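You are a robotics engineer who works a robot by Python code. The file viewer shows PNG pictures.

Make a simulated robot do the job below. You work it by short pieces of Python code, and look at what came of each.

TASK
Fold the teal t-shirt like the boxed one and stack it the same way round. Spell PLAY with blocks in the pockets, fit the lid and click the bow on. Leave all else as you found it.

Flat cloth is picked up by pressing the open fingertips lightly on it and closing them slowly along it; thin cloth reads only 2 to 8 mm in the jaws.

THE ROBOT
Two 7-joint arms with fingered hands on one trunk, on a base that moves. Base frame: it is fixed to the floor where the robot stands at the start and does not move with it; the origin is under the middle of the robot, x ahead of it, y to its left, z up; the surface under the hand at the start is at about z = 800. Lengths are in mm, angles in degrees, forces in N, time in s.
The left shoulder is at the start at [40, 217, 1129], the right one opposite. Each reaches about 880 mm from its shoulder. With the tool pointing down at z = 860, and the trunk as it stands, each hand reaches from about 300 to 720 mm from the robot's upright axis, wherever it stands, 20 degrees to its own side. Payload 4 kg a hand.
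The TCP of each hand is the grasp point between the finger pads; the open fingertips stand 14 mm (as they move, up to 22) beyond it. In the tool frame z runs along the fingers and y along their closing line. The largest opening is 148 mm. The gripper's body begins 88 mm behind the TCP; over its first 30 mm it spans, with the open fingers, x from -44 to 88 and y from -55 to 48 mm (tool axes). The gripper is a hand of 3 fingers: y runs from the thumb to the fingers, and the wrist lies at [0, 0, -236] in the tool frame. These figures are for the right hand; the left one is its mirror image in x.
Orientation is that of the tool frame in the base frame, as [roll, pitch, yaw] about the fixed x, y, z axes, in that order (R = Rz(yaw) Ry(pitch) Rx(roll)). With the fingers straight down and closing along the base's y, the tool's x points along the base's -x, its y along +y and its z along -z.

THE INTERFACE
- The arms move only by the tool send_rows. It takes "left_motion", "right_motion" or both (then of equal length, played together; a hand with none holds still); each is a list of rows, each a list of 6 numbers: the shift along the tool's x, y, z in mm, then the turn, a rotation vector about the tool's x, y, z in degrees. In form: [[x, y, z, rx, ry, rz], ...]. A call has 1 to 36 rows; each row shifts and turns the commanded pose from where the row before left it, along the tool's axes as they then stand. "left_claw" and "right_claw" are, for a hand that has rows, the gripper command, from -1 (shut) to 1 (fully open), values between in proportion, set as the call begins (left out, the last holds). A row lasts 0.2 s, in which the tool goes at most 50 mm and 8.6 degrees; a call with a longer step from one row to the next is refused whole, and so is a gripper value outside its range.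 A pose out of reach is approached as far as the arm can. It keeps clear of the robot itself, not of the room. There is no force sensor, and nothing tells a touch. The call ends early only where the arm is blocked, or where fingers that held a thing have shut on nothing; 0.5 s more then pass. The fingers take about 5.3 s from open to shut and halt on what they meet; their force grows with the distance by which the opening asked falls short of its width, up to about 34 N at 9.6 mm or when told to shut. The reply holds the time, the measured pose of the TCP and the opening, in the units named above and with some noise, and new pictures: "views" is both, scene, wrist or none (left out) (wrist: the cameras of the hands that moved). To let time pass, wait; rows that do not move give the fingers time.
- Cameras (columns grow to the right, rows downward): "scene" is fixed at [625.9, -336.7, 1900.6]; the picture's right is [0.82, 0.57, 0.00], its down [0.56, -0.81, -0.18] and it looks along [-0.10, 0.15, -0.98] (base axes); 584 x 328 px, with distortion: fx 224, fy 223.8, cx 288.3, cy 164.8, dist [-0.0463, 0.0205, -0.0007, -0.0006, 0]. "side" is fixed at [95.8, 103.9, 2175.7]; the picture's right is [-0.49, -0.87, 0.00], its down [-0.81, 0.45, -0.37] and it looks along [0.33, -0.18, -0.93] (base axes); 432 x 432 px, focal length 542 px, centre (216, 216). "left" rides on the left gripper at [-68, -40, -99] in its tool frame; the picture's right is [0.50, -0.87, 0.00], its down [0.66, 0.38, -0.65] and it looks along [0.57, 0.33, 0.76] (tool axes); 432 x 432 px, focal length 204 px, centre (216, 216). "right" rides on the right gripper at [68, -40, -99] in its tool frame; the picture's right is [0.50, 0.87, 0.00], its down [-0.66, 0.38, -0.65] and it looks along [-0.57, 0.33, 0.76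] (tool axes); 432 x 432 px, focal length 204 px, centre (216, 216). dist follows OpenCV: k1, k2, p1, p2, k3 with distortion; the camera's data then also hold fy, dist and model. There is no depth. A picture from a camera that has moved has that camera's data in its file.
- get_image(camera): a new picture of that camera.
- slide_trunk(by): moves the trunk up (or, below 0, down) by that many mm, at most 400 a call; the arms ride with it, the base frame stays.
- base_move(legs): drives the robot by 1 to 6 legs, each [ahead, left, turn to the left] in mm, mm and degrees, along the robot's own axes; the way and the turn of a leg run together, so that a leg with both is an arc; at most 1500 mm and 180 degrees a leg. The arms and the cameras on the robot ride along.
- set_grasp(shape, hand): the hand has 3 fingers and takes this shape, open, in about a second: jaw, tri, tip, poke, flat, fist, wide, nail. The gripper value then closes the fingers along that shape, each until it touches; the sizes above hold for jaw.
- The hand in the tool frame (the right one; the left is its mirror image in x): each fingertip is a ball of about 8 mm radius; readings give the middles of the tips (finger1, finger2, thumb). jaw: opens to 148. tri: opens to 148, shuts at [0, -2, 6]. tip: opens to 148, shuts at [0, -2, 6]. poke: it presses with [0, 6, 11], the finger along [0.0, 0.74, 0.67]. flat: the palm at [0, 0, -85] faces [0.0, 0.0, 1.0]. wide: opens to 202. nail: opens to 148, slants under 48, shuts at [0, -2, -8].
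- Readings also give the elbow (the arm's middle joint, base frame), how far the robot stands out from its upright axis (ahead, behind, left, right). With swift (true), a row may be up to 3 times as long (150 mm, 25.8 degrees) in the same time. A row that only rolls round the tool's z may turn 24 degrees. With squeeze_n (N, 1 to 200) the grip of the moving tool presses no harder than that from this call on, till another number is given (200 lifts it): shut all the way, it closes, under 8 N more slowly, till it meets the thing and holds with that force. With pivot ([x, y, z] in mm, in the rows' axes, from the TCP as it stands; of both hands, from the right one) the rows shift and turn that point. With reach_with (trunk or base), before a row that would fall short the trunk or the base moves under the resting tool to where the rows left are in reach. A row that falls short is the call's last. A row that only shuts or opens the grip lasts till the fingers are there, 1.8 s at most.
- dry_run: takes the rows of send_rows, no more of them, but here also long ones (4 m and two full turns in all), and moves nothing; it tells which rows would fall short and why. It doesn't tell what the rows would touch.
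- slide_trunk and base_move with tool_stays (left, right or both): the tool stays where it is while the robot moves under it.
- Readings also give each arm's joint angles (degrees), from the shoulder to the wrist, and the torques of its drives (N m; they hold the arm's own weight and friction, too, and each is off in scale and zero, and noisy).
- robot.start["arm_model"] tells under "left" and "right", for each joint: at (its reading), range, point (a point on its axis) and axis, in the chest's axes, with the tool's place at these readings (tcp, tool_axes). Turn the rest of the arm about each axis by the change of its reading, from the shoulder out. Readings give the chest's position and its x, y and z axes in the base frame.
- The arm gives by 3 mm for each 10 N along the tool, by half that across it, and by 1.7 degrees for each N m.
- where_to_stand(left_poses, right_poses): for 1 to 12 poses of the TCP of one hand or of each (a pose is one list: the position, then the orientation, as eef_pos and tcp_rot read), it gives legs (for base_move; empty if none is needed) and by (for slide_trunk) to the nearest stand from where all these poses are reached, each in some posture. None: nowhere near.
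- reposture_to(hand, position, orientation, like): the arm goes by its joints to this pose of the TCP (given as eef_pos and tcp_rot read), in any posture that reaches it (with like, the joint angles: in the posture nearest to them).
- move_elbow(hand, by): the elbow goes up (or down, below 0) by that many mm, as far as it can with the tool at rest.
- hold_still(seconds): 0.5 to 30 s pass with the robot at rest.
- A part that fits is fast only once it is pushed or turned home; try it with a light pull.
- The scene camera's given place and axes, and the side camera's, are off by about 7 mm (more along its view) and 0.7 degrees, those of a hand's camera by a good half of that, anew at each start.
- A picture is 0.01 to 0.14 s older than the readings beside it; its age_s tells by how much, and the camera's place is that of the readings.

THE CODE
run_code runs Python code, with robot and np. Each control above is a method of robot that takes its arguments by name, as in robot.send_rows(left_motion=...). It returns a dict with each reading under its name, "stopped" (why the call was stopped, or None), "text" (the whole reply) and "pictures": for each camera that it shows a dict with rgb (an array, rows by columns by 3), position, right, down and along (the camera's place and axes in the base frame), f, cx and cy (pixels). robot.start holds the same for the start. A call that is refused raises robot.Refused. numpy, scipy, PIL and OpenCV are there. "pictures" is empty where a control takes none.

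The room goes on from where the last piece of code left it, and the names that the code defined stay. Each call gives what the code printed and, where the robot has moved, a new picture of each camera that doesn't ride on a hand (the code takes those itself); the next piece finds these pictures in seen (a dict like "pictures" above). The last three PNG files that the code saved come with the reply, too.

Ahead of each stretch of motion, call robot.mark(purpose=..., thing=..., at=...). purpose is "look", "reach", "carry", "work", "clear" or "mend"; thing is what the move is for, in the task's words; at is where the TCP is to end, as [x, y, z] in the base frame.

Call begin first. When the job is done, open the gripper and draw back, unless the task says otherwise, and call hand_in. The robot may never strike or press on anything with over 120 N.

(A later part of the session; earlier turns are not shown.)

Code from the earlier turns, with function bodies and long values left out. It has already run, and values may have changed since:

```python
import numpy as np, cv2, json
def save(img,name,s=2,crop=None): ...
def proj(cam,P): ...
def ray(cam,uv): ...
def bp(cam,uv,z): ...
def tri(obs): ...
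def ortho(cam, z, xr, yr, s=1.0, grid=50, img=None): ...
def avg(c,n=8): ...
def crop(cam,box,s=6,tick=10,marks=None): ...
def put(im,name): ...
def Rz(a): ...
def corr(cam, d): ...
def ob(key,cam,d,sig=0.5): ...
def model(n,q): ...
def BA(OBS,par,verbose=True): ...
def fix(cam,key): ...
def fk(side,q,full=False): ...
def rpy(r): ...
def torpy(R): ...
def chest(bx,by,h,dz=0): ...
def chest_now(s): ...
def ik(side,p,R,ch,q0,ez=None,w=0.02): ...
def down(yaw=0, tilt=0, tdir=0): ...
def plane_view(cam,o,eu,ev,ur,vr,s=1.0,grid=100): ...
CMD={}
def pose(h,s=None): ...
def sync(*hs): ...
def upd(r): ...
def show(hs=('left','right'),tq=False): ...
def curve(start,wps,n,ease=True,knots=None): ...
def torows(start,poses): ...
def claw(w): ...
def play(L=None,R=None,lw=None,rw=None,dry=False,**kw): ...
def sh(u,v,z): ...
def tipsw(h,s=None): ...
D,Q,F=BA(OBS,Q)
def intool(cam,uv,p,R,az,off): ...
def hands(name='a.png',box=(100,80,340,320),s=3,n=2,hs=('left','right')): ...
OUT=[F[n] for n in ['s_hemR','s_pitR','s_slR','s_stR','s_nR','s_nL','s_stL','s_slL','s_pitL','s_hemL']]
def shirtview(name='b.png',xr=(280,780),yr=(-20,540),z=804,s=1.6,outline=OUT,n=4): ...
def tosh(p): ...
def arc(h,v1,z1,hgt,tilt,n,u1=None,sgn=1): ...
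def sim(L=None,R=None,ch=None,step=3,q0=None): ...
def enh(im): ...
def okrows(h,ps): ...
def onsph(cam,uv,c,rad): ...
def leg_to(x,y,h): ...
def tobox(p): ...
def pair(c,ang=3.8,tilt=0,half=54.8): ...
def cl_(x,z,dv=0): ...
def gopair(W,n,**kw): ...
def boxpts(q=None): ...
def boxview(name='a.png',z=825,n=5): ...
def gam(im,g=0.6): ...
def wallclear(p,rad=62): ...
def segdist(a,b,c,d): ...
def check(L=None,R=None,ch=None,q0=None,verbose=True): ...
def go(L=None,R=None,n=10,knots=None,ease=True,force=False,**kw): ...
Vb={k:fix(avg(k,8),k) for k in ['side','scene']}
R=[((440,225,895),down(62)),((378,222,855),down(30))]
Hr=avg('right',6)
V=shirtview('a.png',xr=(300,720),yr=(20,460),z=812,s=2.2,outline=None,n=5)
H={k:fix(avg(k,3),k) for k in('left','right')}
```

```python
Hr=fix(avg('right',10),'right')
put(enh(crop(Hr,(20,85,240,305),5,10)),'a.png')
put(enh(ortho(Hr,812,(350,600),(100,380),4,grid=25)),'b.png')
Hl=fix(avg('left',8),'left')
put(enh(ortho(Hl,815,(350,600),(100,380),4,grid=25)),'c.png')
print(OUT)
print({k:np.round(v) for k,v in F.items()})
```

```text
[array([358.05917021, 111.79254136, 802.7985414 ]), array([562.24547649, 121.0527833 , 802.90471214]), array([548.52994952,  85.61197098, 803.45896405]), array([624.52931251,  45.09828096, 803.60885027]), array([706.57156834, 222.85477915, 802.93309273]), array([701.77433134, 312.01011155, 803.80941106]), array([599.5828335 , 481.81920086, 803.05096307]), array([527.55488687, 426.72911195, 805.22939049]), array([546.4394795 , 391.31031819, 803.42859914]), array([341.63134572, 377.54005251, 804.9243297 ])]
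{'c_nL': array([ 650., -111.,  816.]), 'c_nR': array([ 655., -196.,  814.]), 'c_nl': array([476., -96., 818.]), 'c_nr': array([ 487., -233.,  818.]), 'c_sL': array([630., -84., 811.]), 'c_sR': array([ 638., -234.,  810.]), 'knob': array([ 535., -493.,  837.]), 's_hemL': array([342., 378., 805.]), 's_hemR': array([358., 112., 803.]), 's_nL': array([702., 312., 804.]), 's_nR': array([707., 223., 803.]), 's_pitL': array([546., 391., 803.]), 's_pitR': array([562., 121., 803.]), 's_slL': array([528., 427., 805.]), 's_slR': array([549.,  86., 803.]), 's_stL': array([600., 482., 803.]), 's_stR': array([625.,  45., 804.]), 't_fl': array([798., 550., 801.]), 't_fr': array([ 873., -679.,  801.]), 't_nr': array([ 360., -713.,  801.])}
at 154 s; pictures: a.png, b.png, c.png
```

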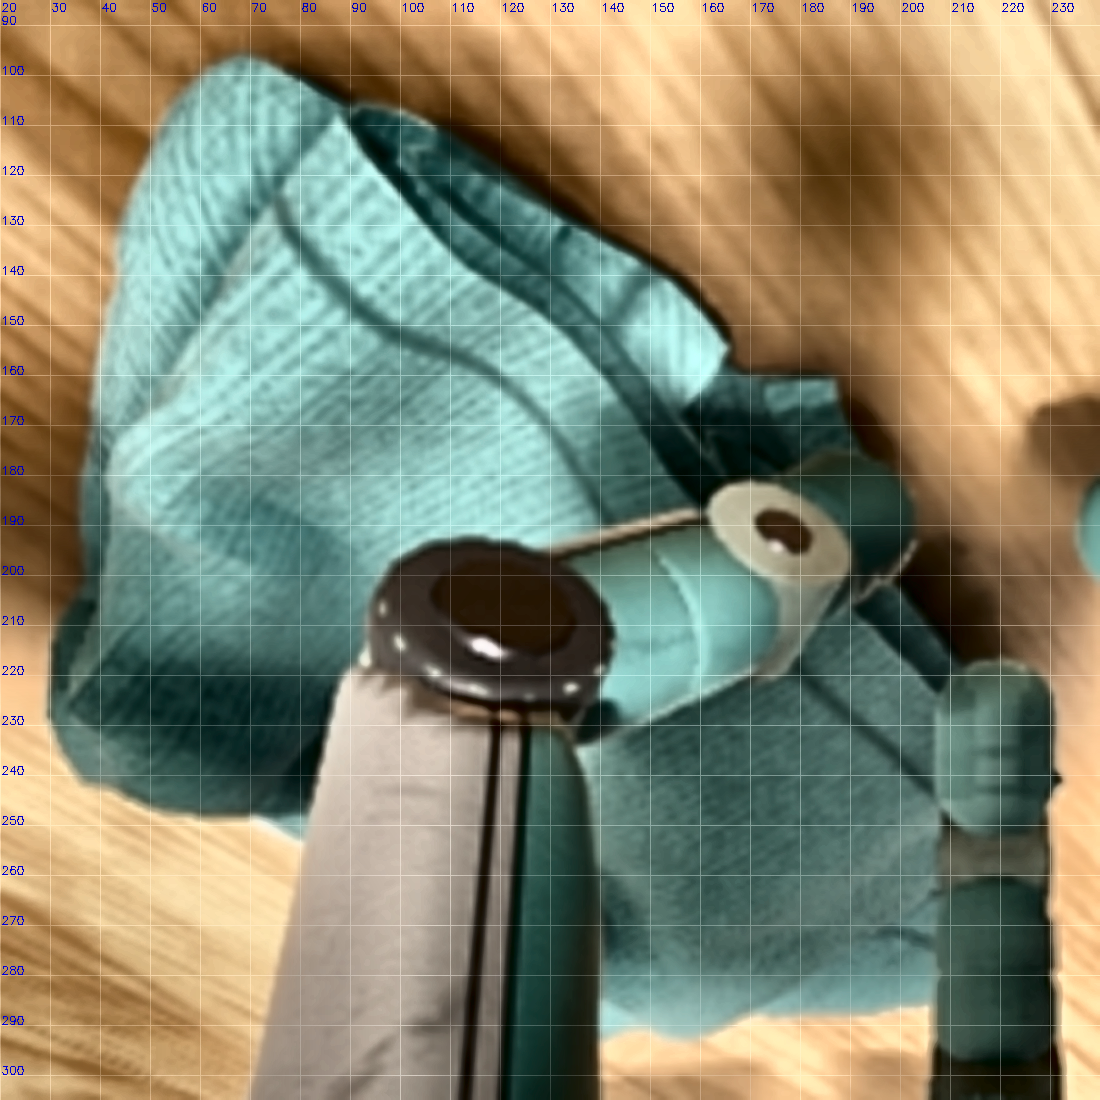

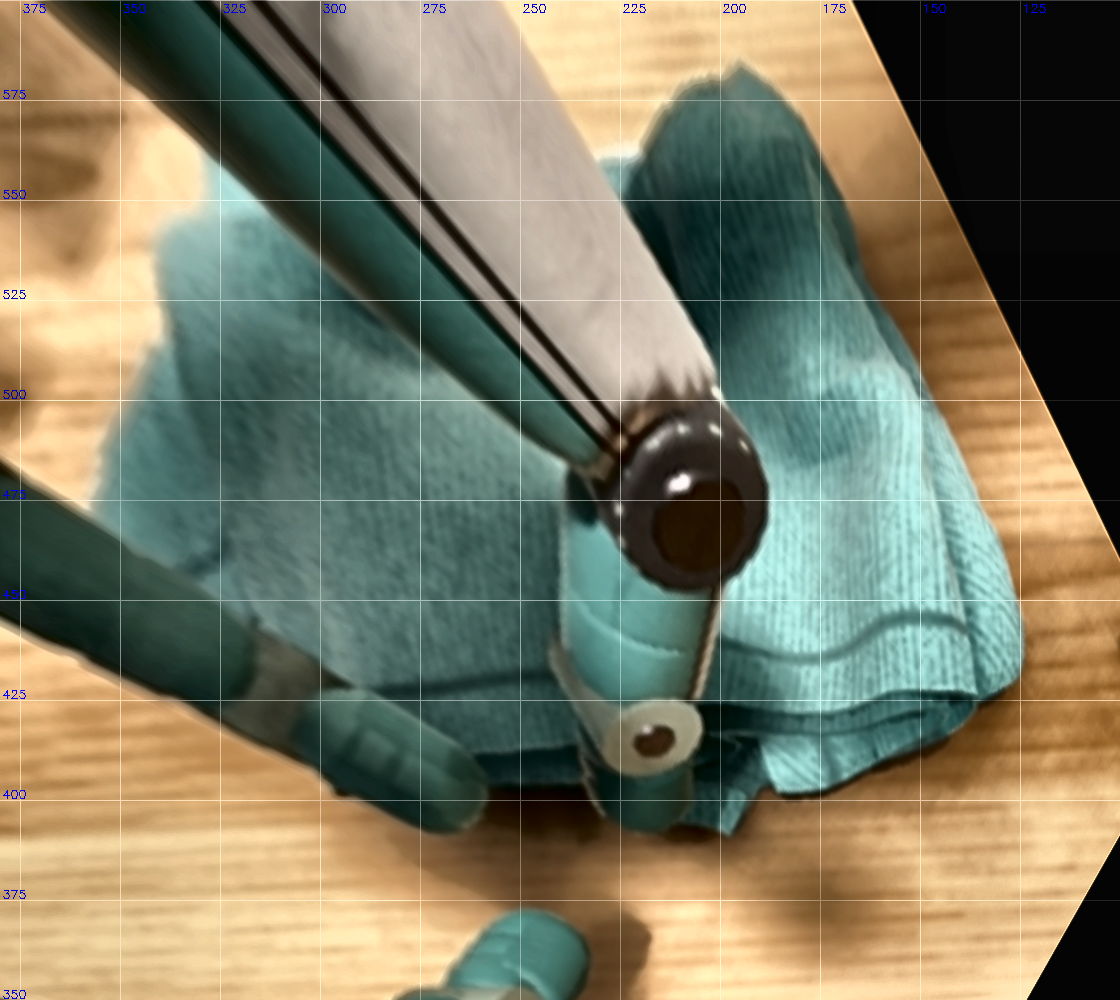

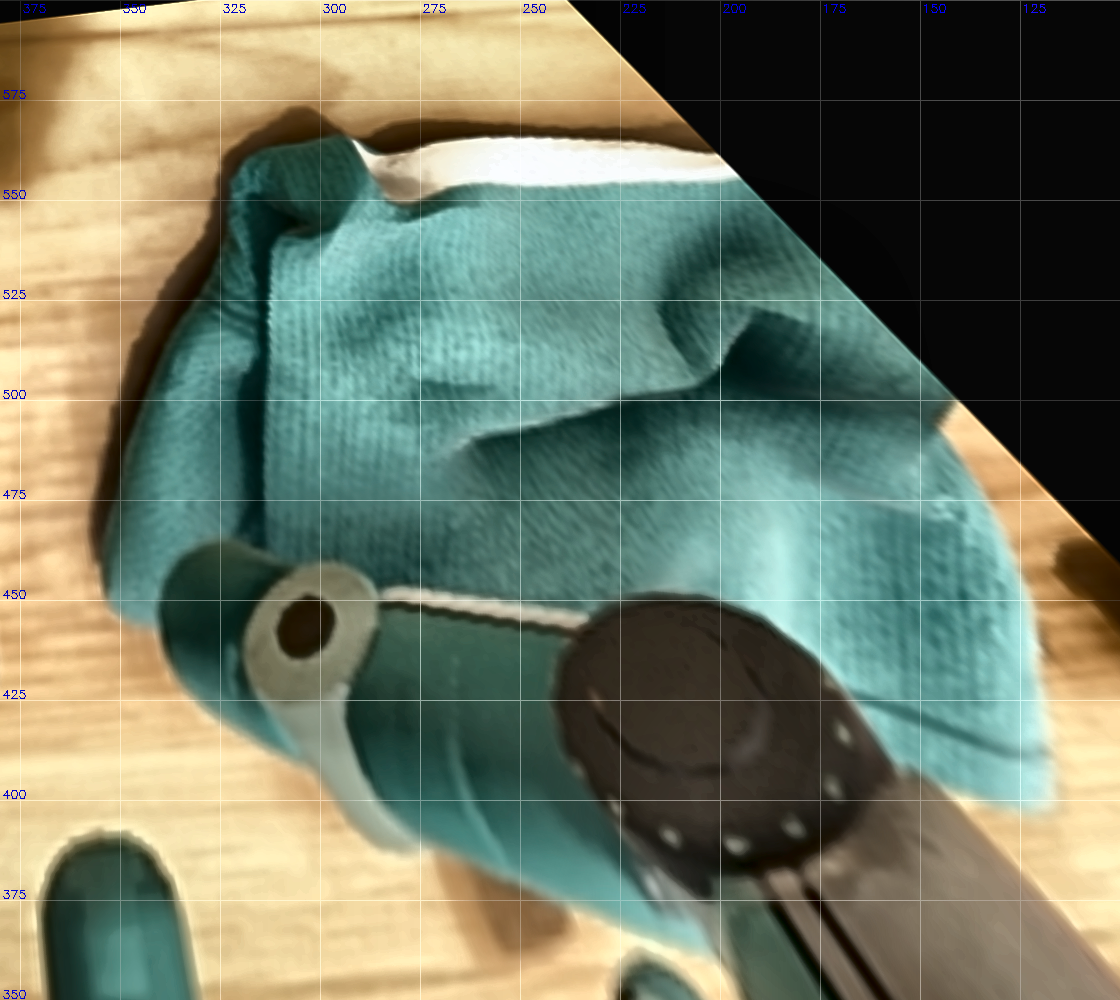

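```python
print(type(Vb), Vb.keys() if isinstance(Vb,dict) else '')
cam=Vb['side'] if 'side' in Vb else Vb
put(enh(ortho(cam,810,(350,600),(100,380),4,grid=25)),'a.png')
if 'scene' in Vb: put(enh(ortho(Vb['scene'],810,(350,600),(100,380),4,grid=25)),'b.png')
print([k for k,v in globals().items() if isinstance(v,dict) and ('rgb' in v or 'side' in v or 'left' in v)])
```

```text
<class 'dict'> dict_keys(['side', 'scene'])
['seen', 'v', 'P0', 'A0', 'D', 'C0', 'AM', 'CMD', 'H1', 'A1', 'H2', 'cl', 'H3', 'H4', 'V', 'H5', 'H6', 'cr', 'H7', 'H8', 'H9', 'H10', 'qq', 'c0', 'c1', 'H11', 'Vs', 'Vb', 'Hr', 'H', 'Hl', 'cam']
at 154 s; pictures: a.png, b.png
```

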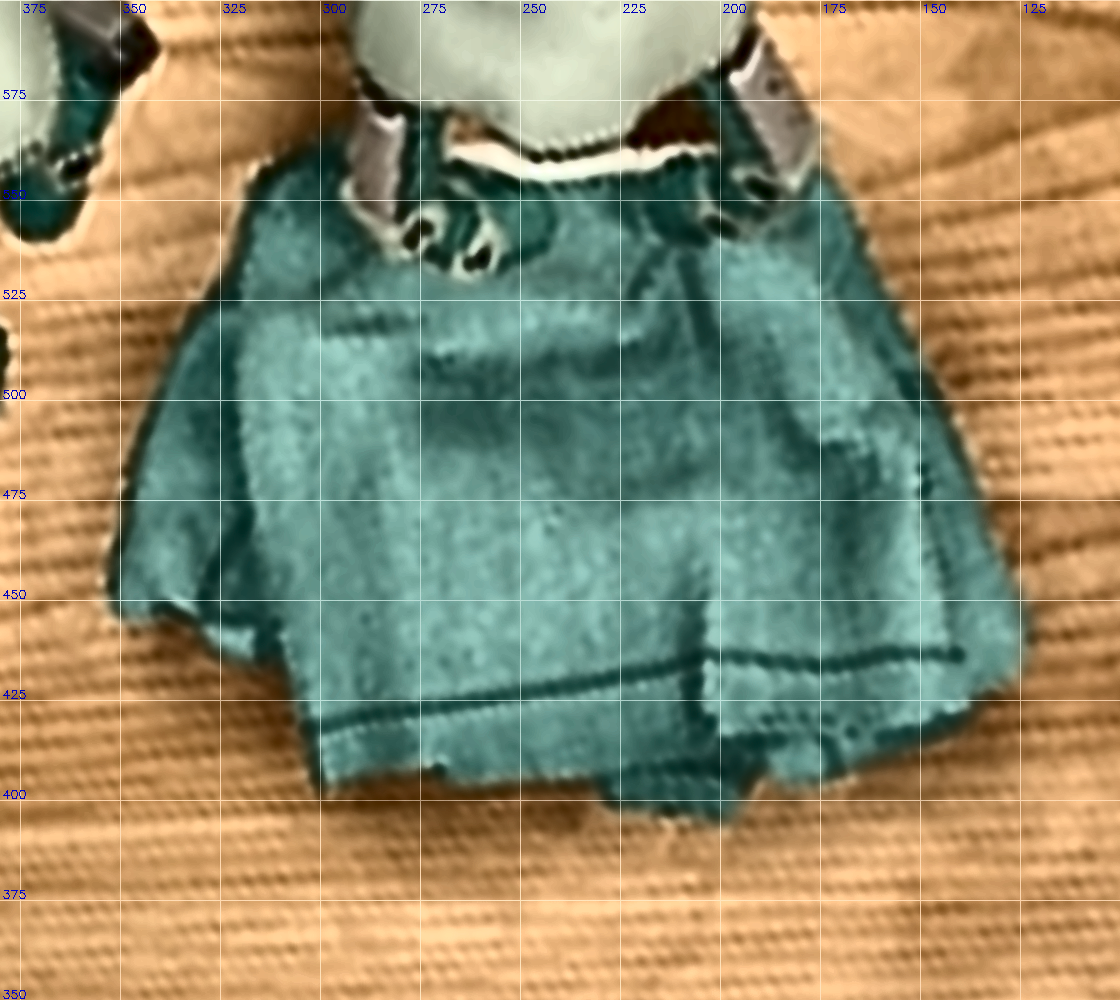

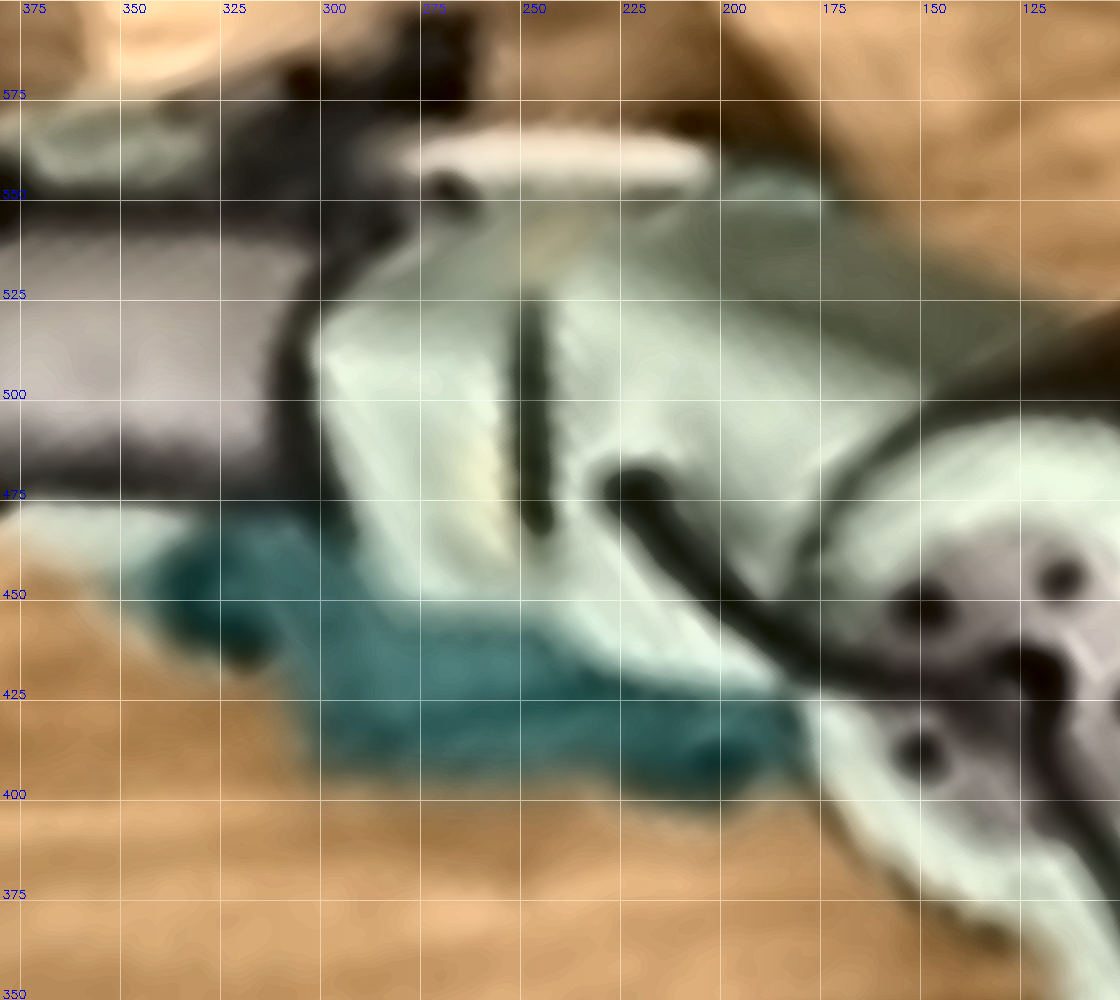

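```python
Sd=Vb['side']
def uvo(cam,x,y,z): return proj(cam,np.array([[x,y,z]]))[0]
print('stitch R end',tri([(Hr,(75,124)),(Sd,uvo(Sd,436,140,810)),(Hl,uvo(Hl,411,118,815))]) if False else '')
def tri3(L):
    A=np.zeros((3,3)); b=np.zeros(3); rs=[]
    for cam,p in L:
        o=np.array(cam['position']); d=np.array(p,float)-o; d/=np.linalg.norm(d); M=np.eye(3)-np.outer(d,d); A+=M; b+=M@o; rs.append((M,o))
    X=np.linalg.solve(A,b); return np.round(X,1),[round(float(np.linalg.norm(M@(X-o))),1) for M,o in rs]
print('stitch R end',tri3([(Hr,(442,138,812)),(Sd,(436,140,810)),(Hl,(411,118,815))]))
print('corner R',tri3([(Hr,(426.5,136,812)),(Hl,(398,117,815))]))
print('neck R',tri3([(Hr,(391.5,197.5,812)),(Sd,(394,198,810))]))
print('sleeve tip',tri3([(Hr,(402,188,812)),(Sd,(404,187,810))]))
print('cams',Hr['position'],Hl['position'])
put(enh(crop(Hl,(220,60,432,240),5,10)),'a.png')
```

```text
stitch R end 
stitch R end (array([428.5, 140. , 831.7]), [0.8, 2.1, 1.9])
corner R (array([414.4, 138.2, 830.7]), [0.7, 0.7])
neck R (array([393.8, 198.5, 807.8]), [0.8, 0.8])
sleeve tip (array([403.1, 187.6, 811. ]), [0.9, 0.9])
cams [336.78772103 148.79940027 957.57659026] [ 594.08346144  382.6204554  1004.27849605]
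at 154 s; pictures: a.png
```

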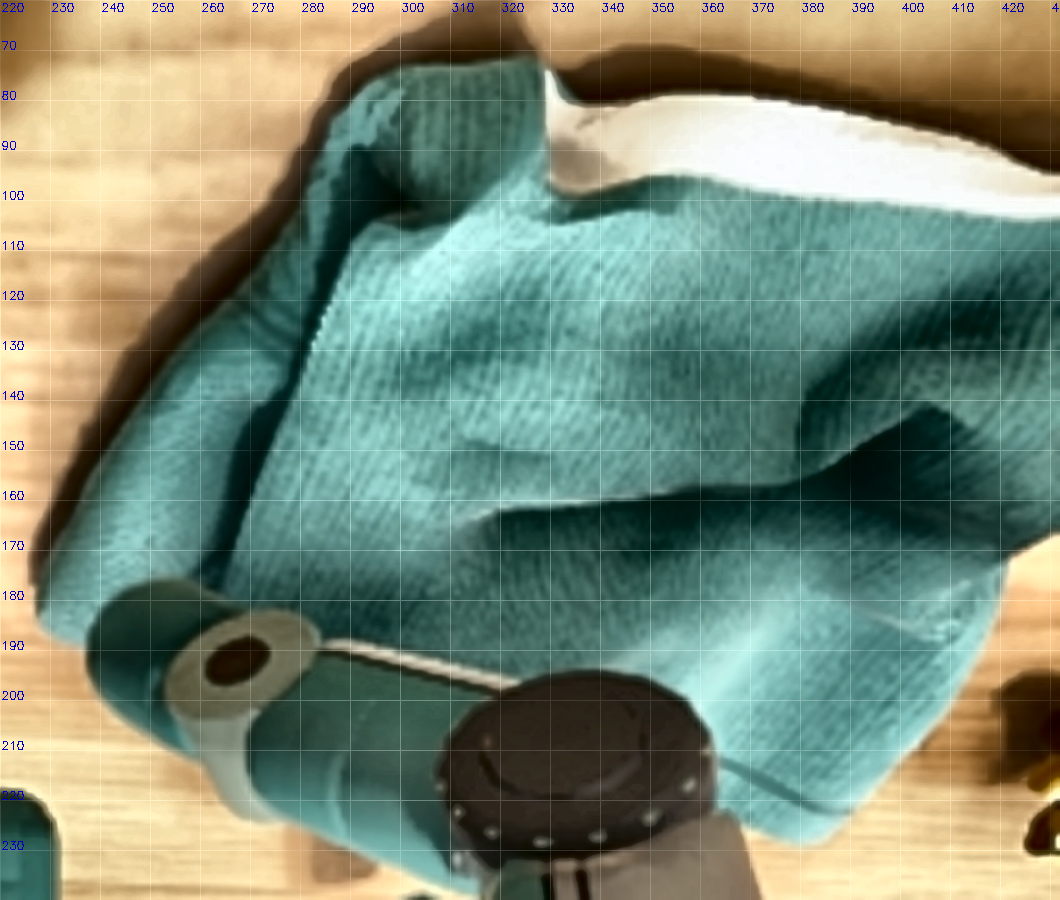

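```python
for ly in (-7,113):
    print('left yaw',ly)
    RL=down(ly); RR=down(78)
    a=curve(CMD['left'],[((430,310,880),RL),((410,293,855),RL)],10); b=curve(CMD['right'],[((400,170,868),RR),((421,145.5,865),RR)],10)
    c=check(a,b)
    for (pl,pr) in [((410,293,817),(421,145,834)),((350,293,835),(361,150,845)),((430,298,940),(435,153,940)),((520,303,970),(525,157,970)),((600,306,930),(605,160,930)),((650,308,822),(660,163,822))]:
        a=curve(a[-1],[(pl,RL)],4); b=curve(b[-1],[(pr,RR)],4)
        c=check(a,b,q0=c['q'])
```

```text
left yaw -7
check: wall 40 arm-arm 140 err 0.0 elbow z 1101 joint margin 11 {'left': ([117, 25, -136, 118, -96, 59, -51], [280, 468, 1265]), 'right': ([91, 14, -97, 113, -123, 101, 98], [519, -114, 1133])}
check: wall 30 arm-arm 149 err 0.0 elbow z 1111 joint margin 9 {'left': ([112, 24, -138, 116, -101, 56, -47], [294, 466, 1239]), 'right': ([87, 14, -99, 112, -126, 99, 99], [518, -114, 1111])}
check: wall 35 arm-arm 144 err 0.0 elbow z 1110 joint margin 8 {'left': ([116, 28, -139, 130, -109, 56, -37], [269, 485, 1257]), 'right': ([87, 9, -97, 120, -128, 102, 109], [512, -83, 1110])}
check: wall 55 arm-arm 144 err 0.0 elbow z 1147 joint margin 13 {'left': ([124, 27, -130, 113, -87, 70, -66], [253, 471, 1305]), 'right': ([98, 14, -91, 109, -116, 106, 91], [515, -114, 1183])}
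check: wall 57 arm-arm 146 err 0.0 elbow z 1195 joint margin 18 {'left': ([121, 19, -128, 89, -80, 80, -85], [290, 433, 1297]), 'right': ([102, 15, -94, 91, -113, 108, 71], [512, -122, 1206])}
check: wall 60 arm-arm 146 err 0.0 elbow z 1180 joint margin 18 {'left': ([110, 10, -129, 63, -79, 84, -99], [343, 387, 1240]), 'right': ([98, 12, -98, 72, -113, 104, 56], [514, -104, 1180])}
check: wall 97 arm-arm 145 err 0.0 elbow z 1106 joint margin 17 {'left': ([92, -1, -130, 33, -79, 85, -112], [380, 327, 1128]), 'right': ([87, 6, -100, 51, -114, 95, 46], [507, -66, 1106])}
left yaw 113
check: wall 43 arm-arm 148 err 0.0 elbow z 1101 joint margin 3 {'left': ([121, 20, -144, 118, -89, 49, 69], [286, 443, 1292]), 'right': ([91, 14, -97, 113, -123, 101, 98], [519, -114, 1133])}
check: wall 44 arm-arm 149 err 0.0 elbow z 1111 joint margin 2 {'left': ([116, 19, -145, 116, -94, 46, 74], [303, 439, 1265]), 'right': ([87, 14, -99, 112, -126, 99, 99], [518, -114, 1111])}
check: wall 46 arm-arm 144 err 0.0 elbow z 1110 joint margin 0 {'left': ([121, 22, -147, 130, -105, 46, 87], [279, 455, 1287]), 'right': ([87, 9, -97, 120, -128, 102, 109], [512, -83, 1110])}
check: wall 62 arm-arm 144 err 0.0 elbow z 1147 joint margin 6 {'left': ([128, 24, -136, 113, -80, 64, 53], [253, 453, 1326]), 'right': ([98, 14, -91, 109, -116, 106, 91], [515, -114, 1183])}
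check: wall 67 arm-arm 146 err 0.0 elbow z 1195 joint margin 12 {'left': ([124, 17, -133, 89, -74, 75, 34], [289, 420, 1312]), 'right': ([102, 15, -94, 91, -113, 108, 71], [512, -122, 1206])}
check: wall 70 arm-arm 146 err 0.0 elbow z 1180 joint margin 13 {'left': ([112, 8, -134, 63, -73, 81, 20], [343, 378, 1250]), 'right': ([98, 12, -98, 72, -113, 104, 56], [514, -104, 1180])}
check: wall 104 arm-arm 145 err 0.0 elbow z 1106 joint margin 12 {'left': ([93, -2, -135, 33, -73, 84, 7], [381, 324, 1132]), 'right': ([87, 6, -100, 51, -114, 95, 46], [507, -66, 1106])}
at 154 s; pictures: none, as the robot has not moved
```

```python
RL=down(-7); RR=down(78)
robot.mark(purpose='mend',thing='teal t-shirt',at=[421,145,865])
go(L=[((440,318,885),RL),((410,293,855),RL)],R=[((400,170,868),RR),((421,145.5,865),RR)],n=9,lw=24,rw=32)
show()
H={k:fix(avg(k,5),k) for k in('left','right')}
put(np.hstack([enh(crop(H[k],(90,60,350,320),3,20)) for k in H]),'a.png')
put(np.hstack([enh(ortho(H['left'],812,(360,480),(230,360),6,grid=10)),enh(ortho(H['right'],828,(360,480),(100,230),6,grid=10))]),'b.png')
```

```text
left [409.2 292.9 855.3] [-179.9, 0.1, 173.1] dev [-0.8 -0.1  0.3] w 24.1 tips [[-16.9, 9.7, 6.1], [17.1, 10.4, 6.2], [-1.2, -19.3, 5.8]] 
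   q [111.3, 30.2, -127.1, 118.9, -104.3, 69.1, -52.4] elb [271.0, 491.0, 1235.0] 
right [421.1 144.8 865. ] [179.8, 0.0, -102.3] dev [ 0.1 -0.7  0. ] w 29.8 tips [[21.0, 11.7, 5.6], [-19.7, 12.0, 6.0], [-0.5, -23.4, 5.7]] 
   q [90.8, 13.9, -96.6, 113.6, -123.1, 100.8, 98.8] elb [519.0, -116.0, 1134.0] 
t 156.2 stopped None base [53.9, 18.3, 18.1] chest [56.7, 24.9, 1131.7]
at 156 s; pictures: scene, side, a.png, b.png
```

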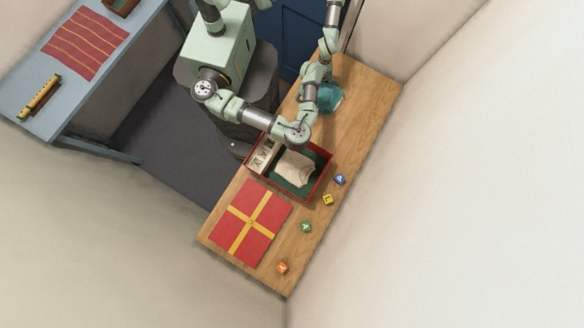

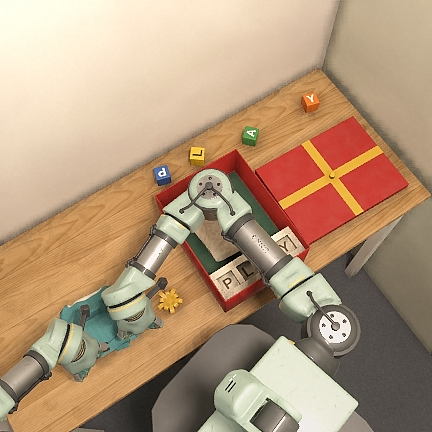

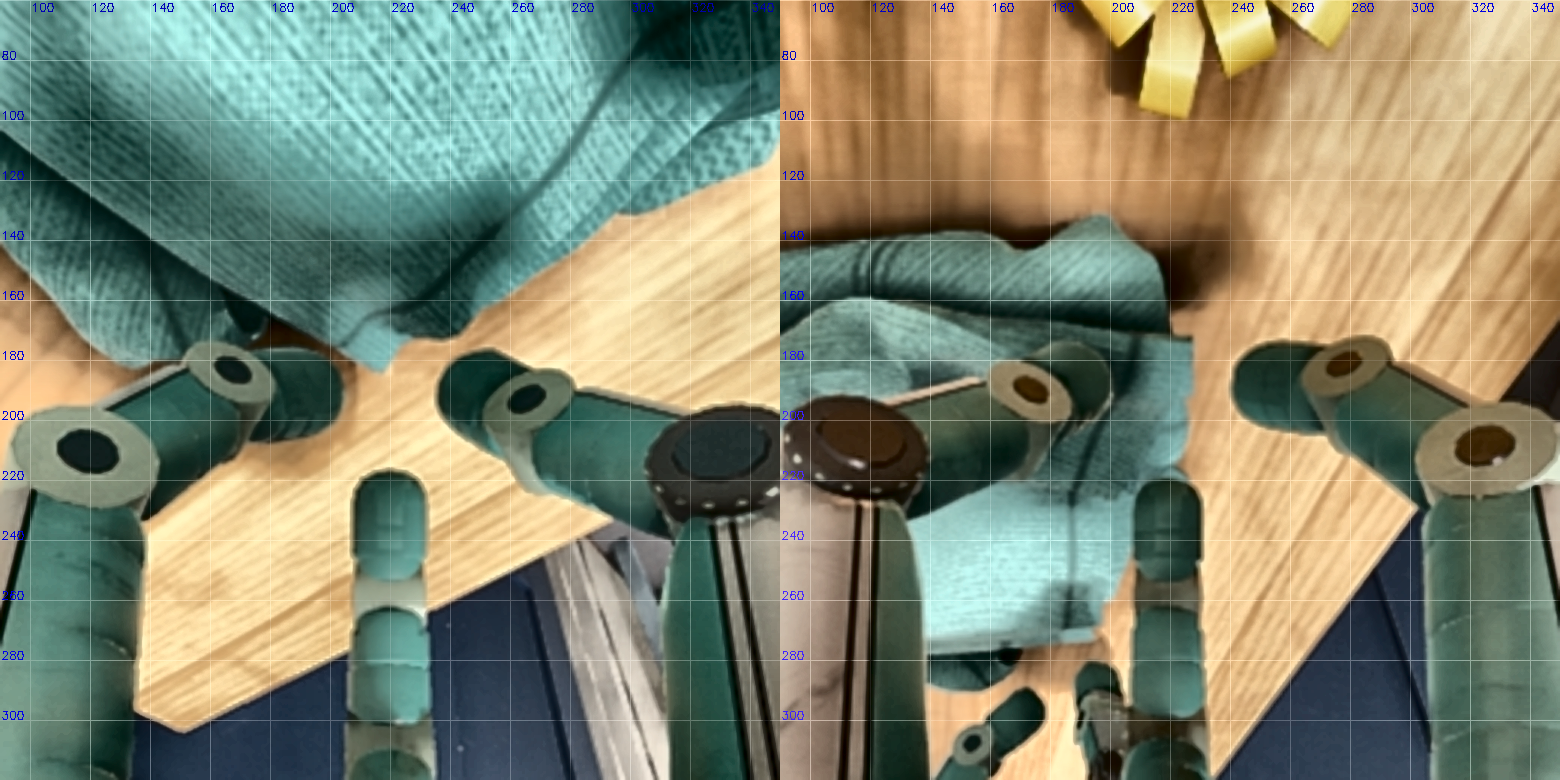

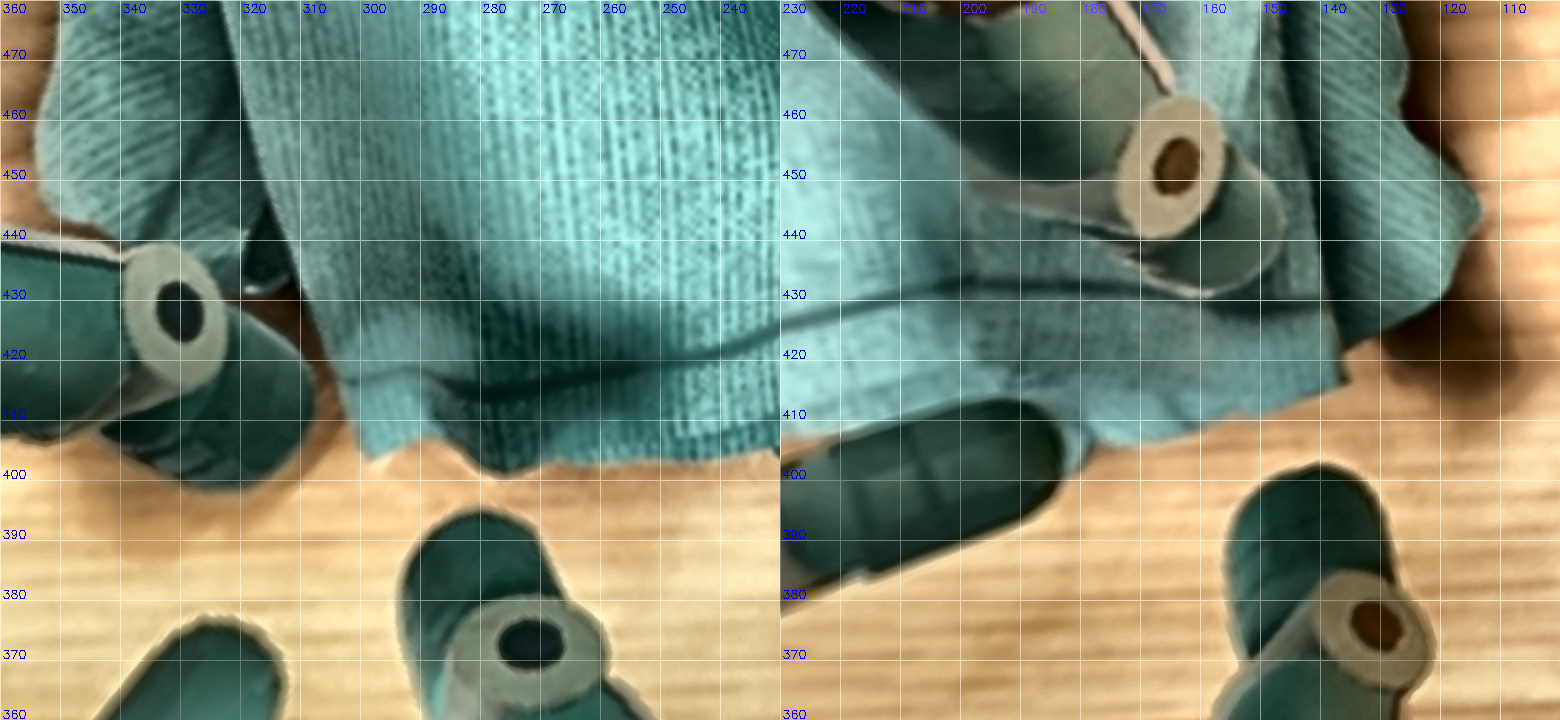

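```python
robot.mark(purpose='mend',thing='teal t-shirt hem',at=[421,145,833])
go(L=[((408.5,294.5,816.5),RL)],R=[((420.5,145.5,833),RR)],n=4,lw=20)
H1={k:fix(avg(k,2),k) for k in('left','right')}
show()
def hold(n=1,lw=None,rw=None,hs=('left','right'),**kw):
    return play([CMD['left']]*n if 'left' in hs else None,[CMD['right']]*n if 'right' in hs else None,lw=lw,rw=rw,**kw)
hold(1,lw=0,rw=0,squeeze_n=14)
show()
H2={k:fix(avg(k,2),k) for k in('left','right')}
put(np.vstack([np.hstack([enh(crop(HH[k],(110,90,330,310),3,20)) for k in HH]) for HH in (H1,H2)]),'a.png')
```

```text
left [408.5 294.1 816.9] [-179.9, 0.0, 173.1] dev [ 0.  -0.4  0.4] w 20.6 tips [[-15.4, 9.2, 5.9], [15.8, 8.3, 5.1], [0.3, -17.4, 5.8]] 
   q [106.5, 29.5, -128.7, 117.7, -109.0, 66.4, -49.3] elb [280.0, 491.0, 1208.0] 
right [419.7 145.  832.7] [-179.9, 0.2, -101.8] dev [-0.8 -0.5 -0.3] w 29.8 tips [[21.0, 11.7, 5.6], [-19.7, 12.0, 6.0], [-0.5, -23.4, 5.7]] 
   q [87.5, 13.5, -99.0, 113.2, -126.7, 98.5, 99.9] elb [518.0, -114.0, 1112.0] 
t 157.4 stopped None base [53.9, 18.3, 18.1] chest [56.8, 24.7, 1131.7]
left [408.5 294.2 817.9] [-179.9, 0.1, 173.1] dev [ 0.  -0.3  1.4] w 0.0 tips [[-7.5, 3.9, 6.9], [6.1, 2.8, 8.9], [-0.3, -5.2, 6.3]] 
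   q [106.6, 29.5, -128.7, 117.7, -109.0, 66.5, -49.4] elb [280.0, 491.0, 1209.0] 
right [419.7 144.9 832.8] [-179.9, 0.3, -101.8] dev [-0.8 -0.6 -0.2] w 0.0 tips [[4.9, 5.4, 7.8], [-6.1, 3.7, 7.1], [0.3, -3.6, 5.6]] 
   q [87.5, 13.6, -99.0, 113.2, -126.7, 98.5, 99.9] elb [518.0, -115.1, 1112.0] 
t 159.4 stopped None base [53.9, 18.3, 18.1] chest [56.6, 24.7, 1131.7]
at 160 s; pictures: scene, side, a.png
```

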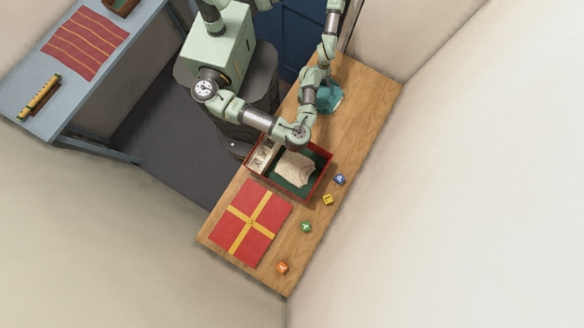

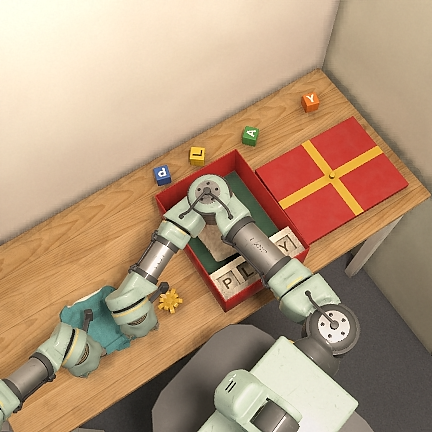

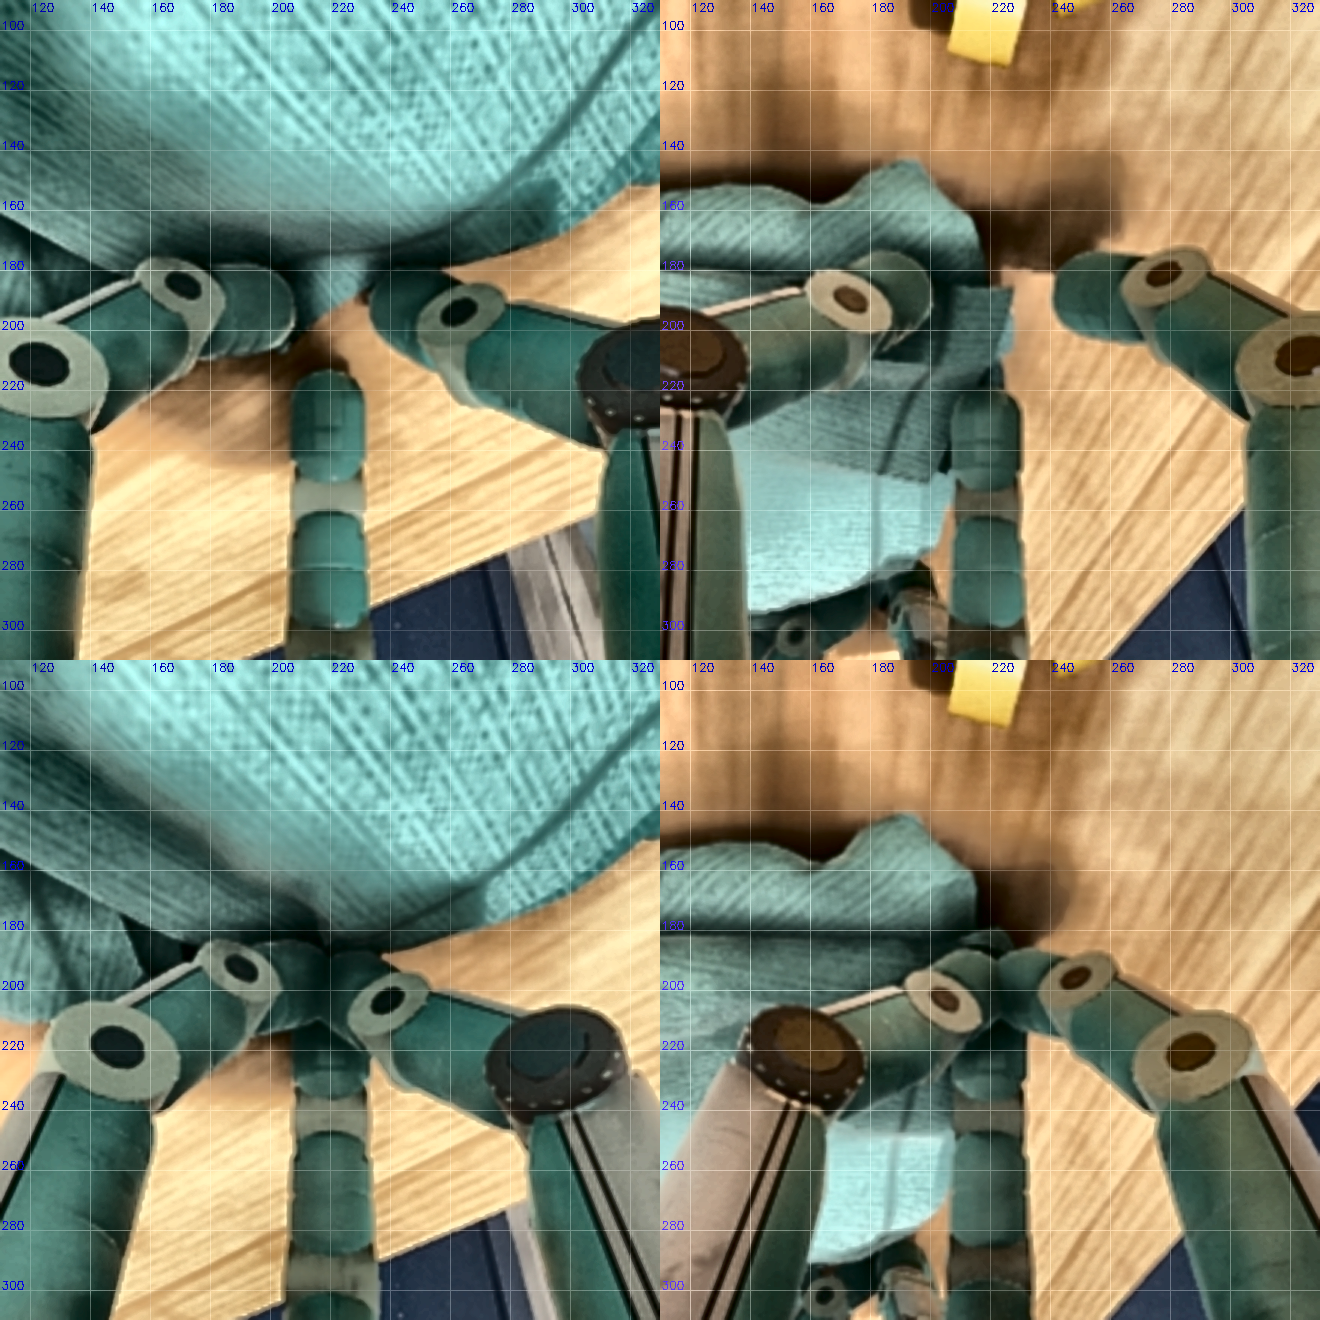

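```python
robot.mark(purpose='mend',thing='teal t-shirt hem',at=[415,145,856])
go(L=[((402,294.5,845),RL)],R=[((415,145.5,856),RR)],n=3)
show()
H={k:fix(avg(k,4),k) for k in('left','right')}
put(np.hstack([enh(crop(H[k],(60,60,380,330),3,20)) for k in H]),'a.png')
```

```text
left [401.3 294.3 845.2] [-179.9, 0.1, 173.1] dev [-0.7 -0.2  0.2] w 0.0 tips [[-7.5, 3.9, 6.9], [6.1, 2.8, 8.9], [-0.3, -5.2, 6.3]] 
   q [110.2, 30.9, -127.5, 120.3, -106.6, 68.6, -50.5] elb [269.0, 496.0, 1228.0] 
right [415.1 145.  856.1] [-179.9, 0.3, -101.8] dev [ 0.1 -0.5  0.1] w 0.0 tips [[5.9, 4.1, 8.3], [-7.0, 4.4, 6.5], [0.3, -6.2, 7.7]] 
   q [89.8, 13.5, -97.2, 114.6, -124.7, 100.4, 100.1] elb [518.0, -114.0, 1128.0] 
t 160.7 stopped None base [53.9, 18.3, 18.1] chest [56.7, 24.8, 1131.7]
at 161 s; pictures: scene, side, a.png
```

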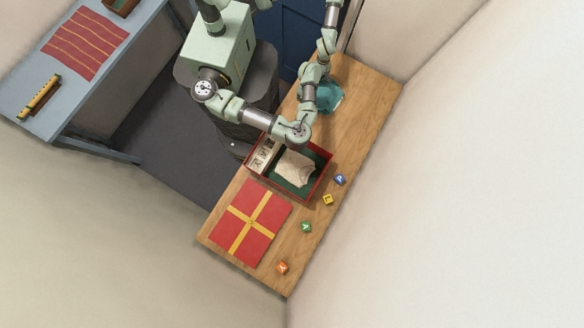

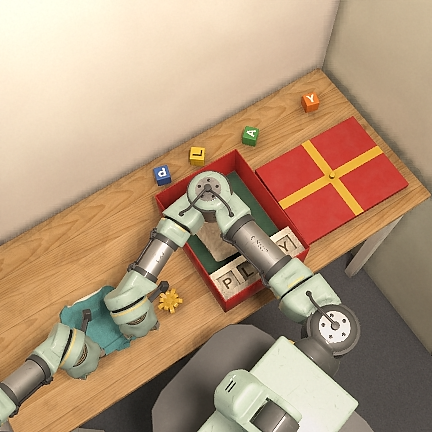

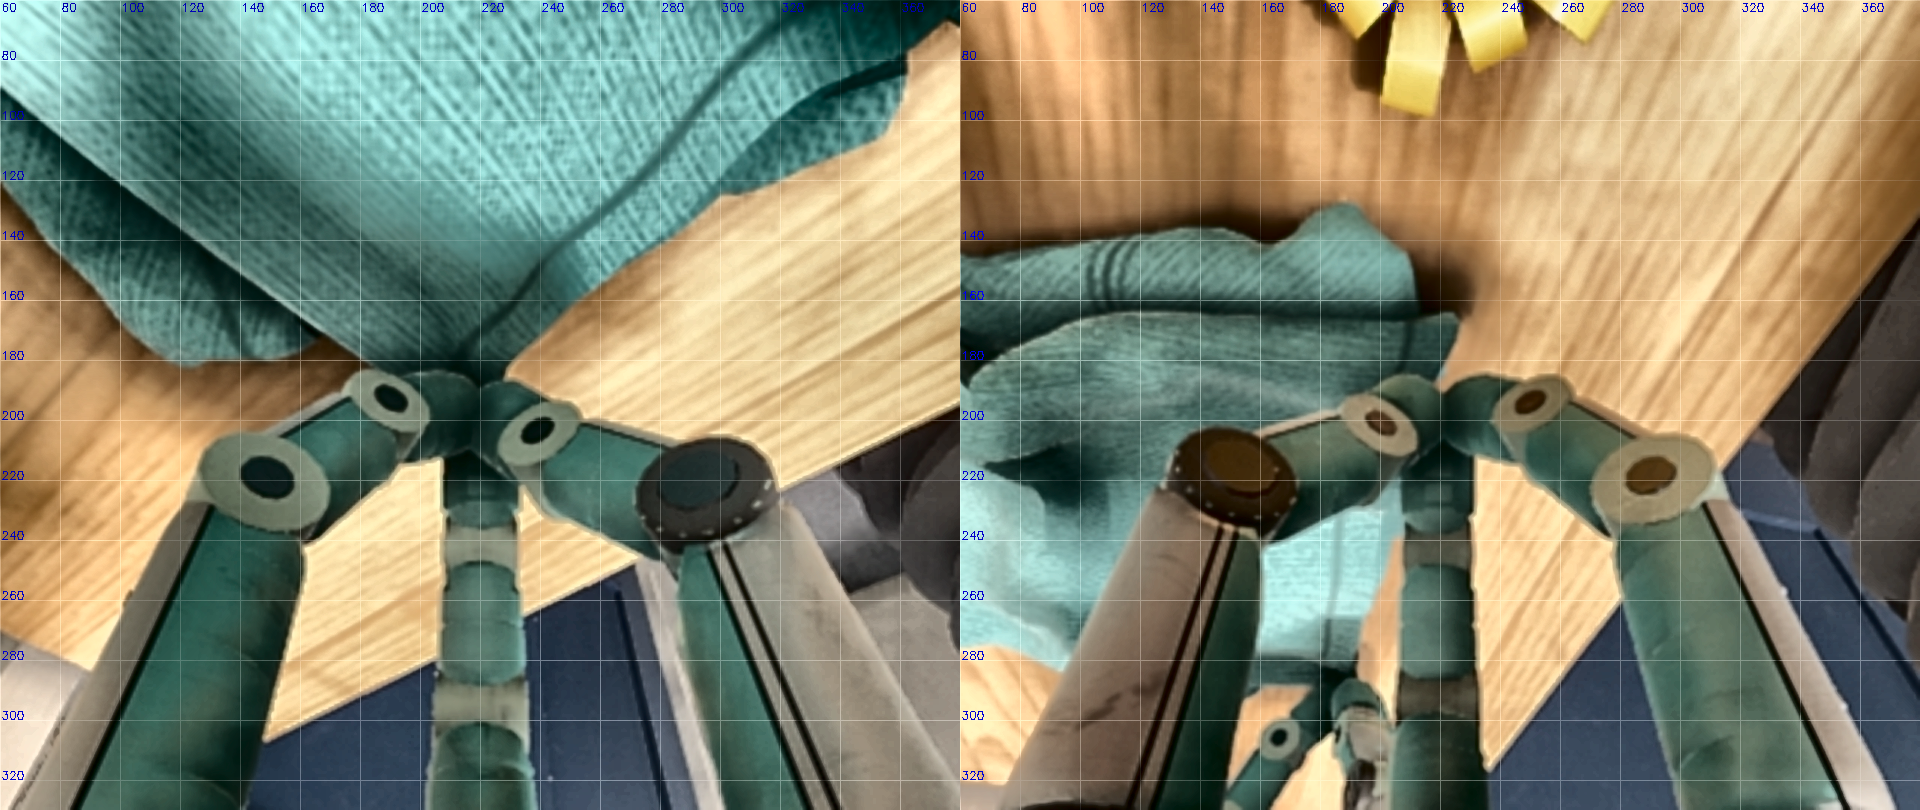

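```python
robot.mark(purpose='mend',thing='teal t-shirt hem',at=[368,322,846])
go(L=[((368,322,846),RL)],R=[((398,152,868),RR)],n=6,rw=22)
show()
H={k:fix(avg(k,4),k) for k in('left','right')}
put(np.hstack([enh(crop(H[k],(60,60,380,330),3,20)) for k in H]),'a.png')
V=shirtview('b.png',xr=(300,620),yr=(60,400),z=812,s=2.6,outline=None,n=3)
```

```text
left [368.2 321.6 846.1] [-179.9, 0.1, 173.1] dev [ 0.2 -0.4  0.1] w 0.0 tips [[-7.5, 3.9, 6.9], [6.1, 2.8, 8.9], [-0.3, -5.2, 6.3]] 
   q [110.2, 38.3, -127.9, 126.4, -111.5, 71.3, -51.1] elb [235.0, 527.0, 1221.0] 
right [398.3 151.6 868. ] [-179.9, 0.2, -101.8] dev [ 0.3 -0.4  0. ] w 22.7 tips [[16.5, 9.7, 6.1], [-16.6, 9.5, 6.0], [-0.4, -18.9, 6.8]] 
   q [90.5, 11.5, -96.0, 116.0, -124.3, 101.7, 102.7] elb [516.0, -101.0, 1134.0] 
t 162.6 stopped None base [53.9, 18.3, 18.1] chest [56.3, 25.1, 1133.1]
at 163 s; pictures: scene, side, a.png, b.png
```

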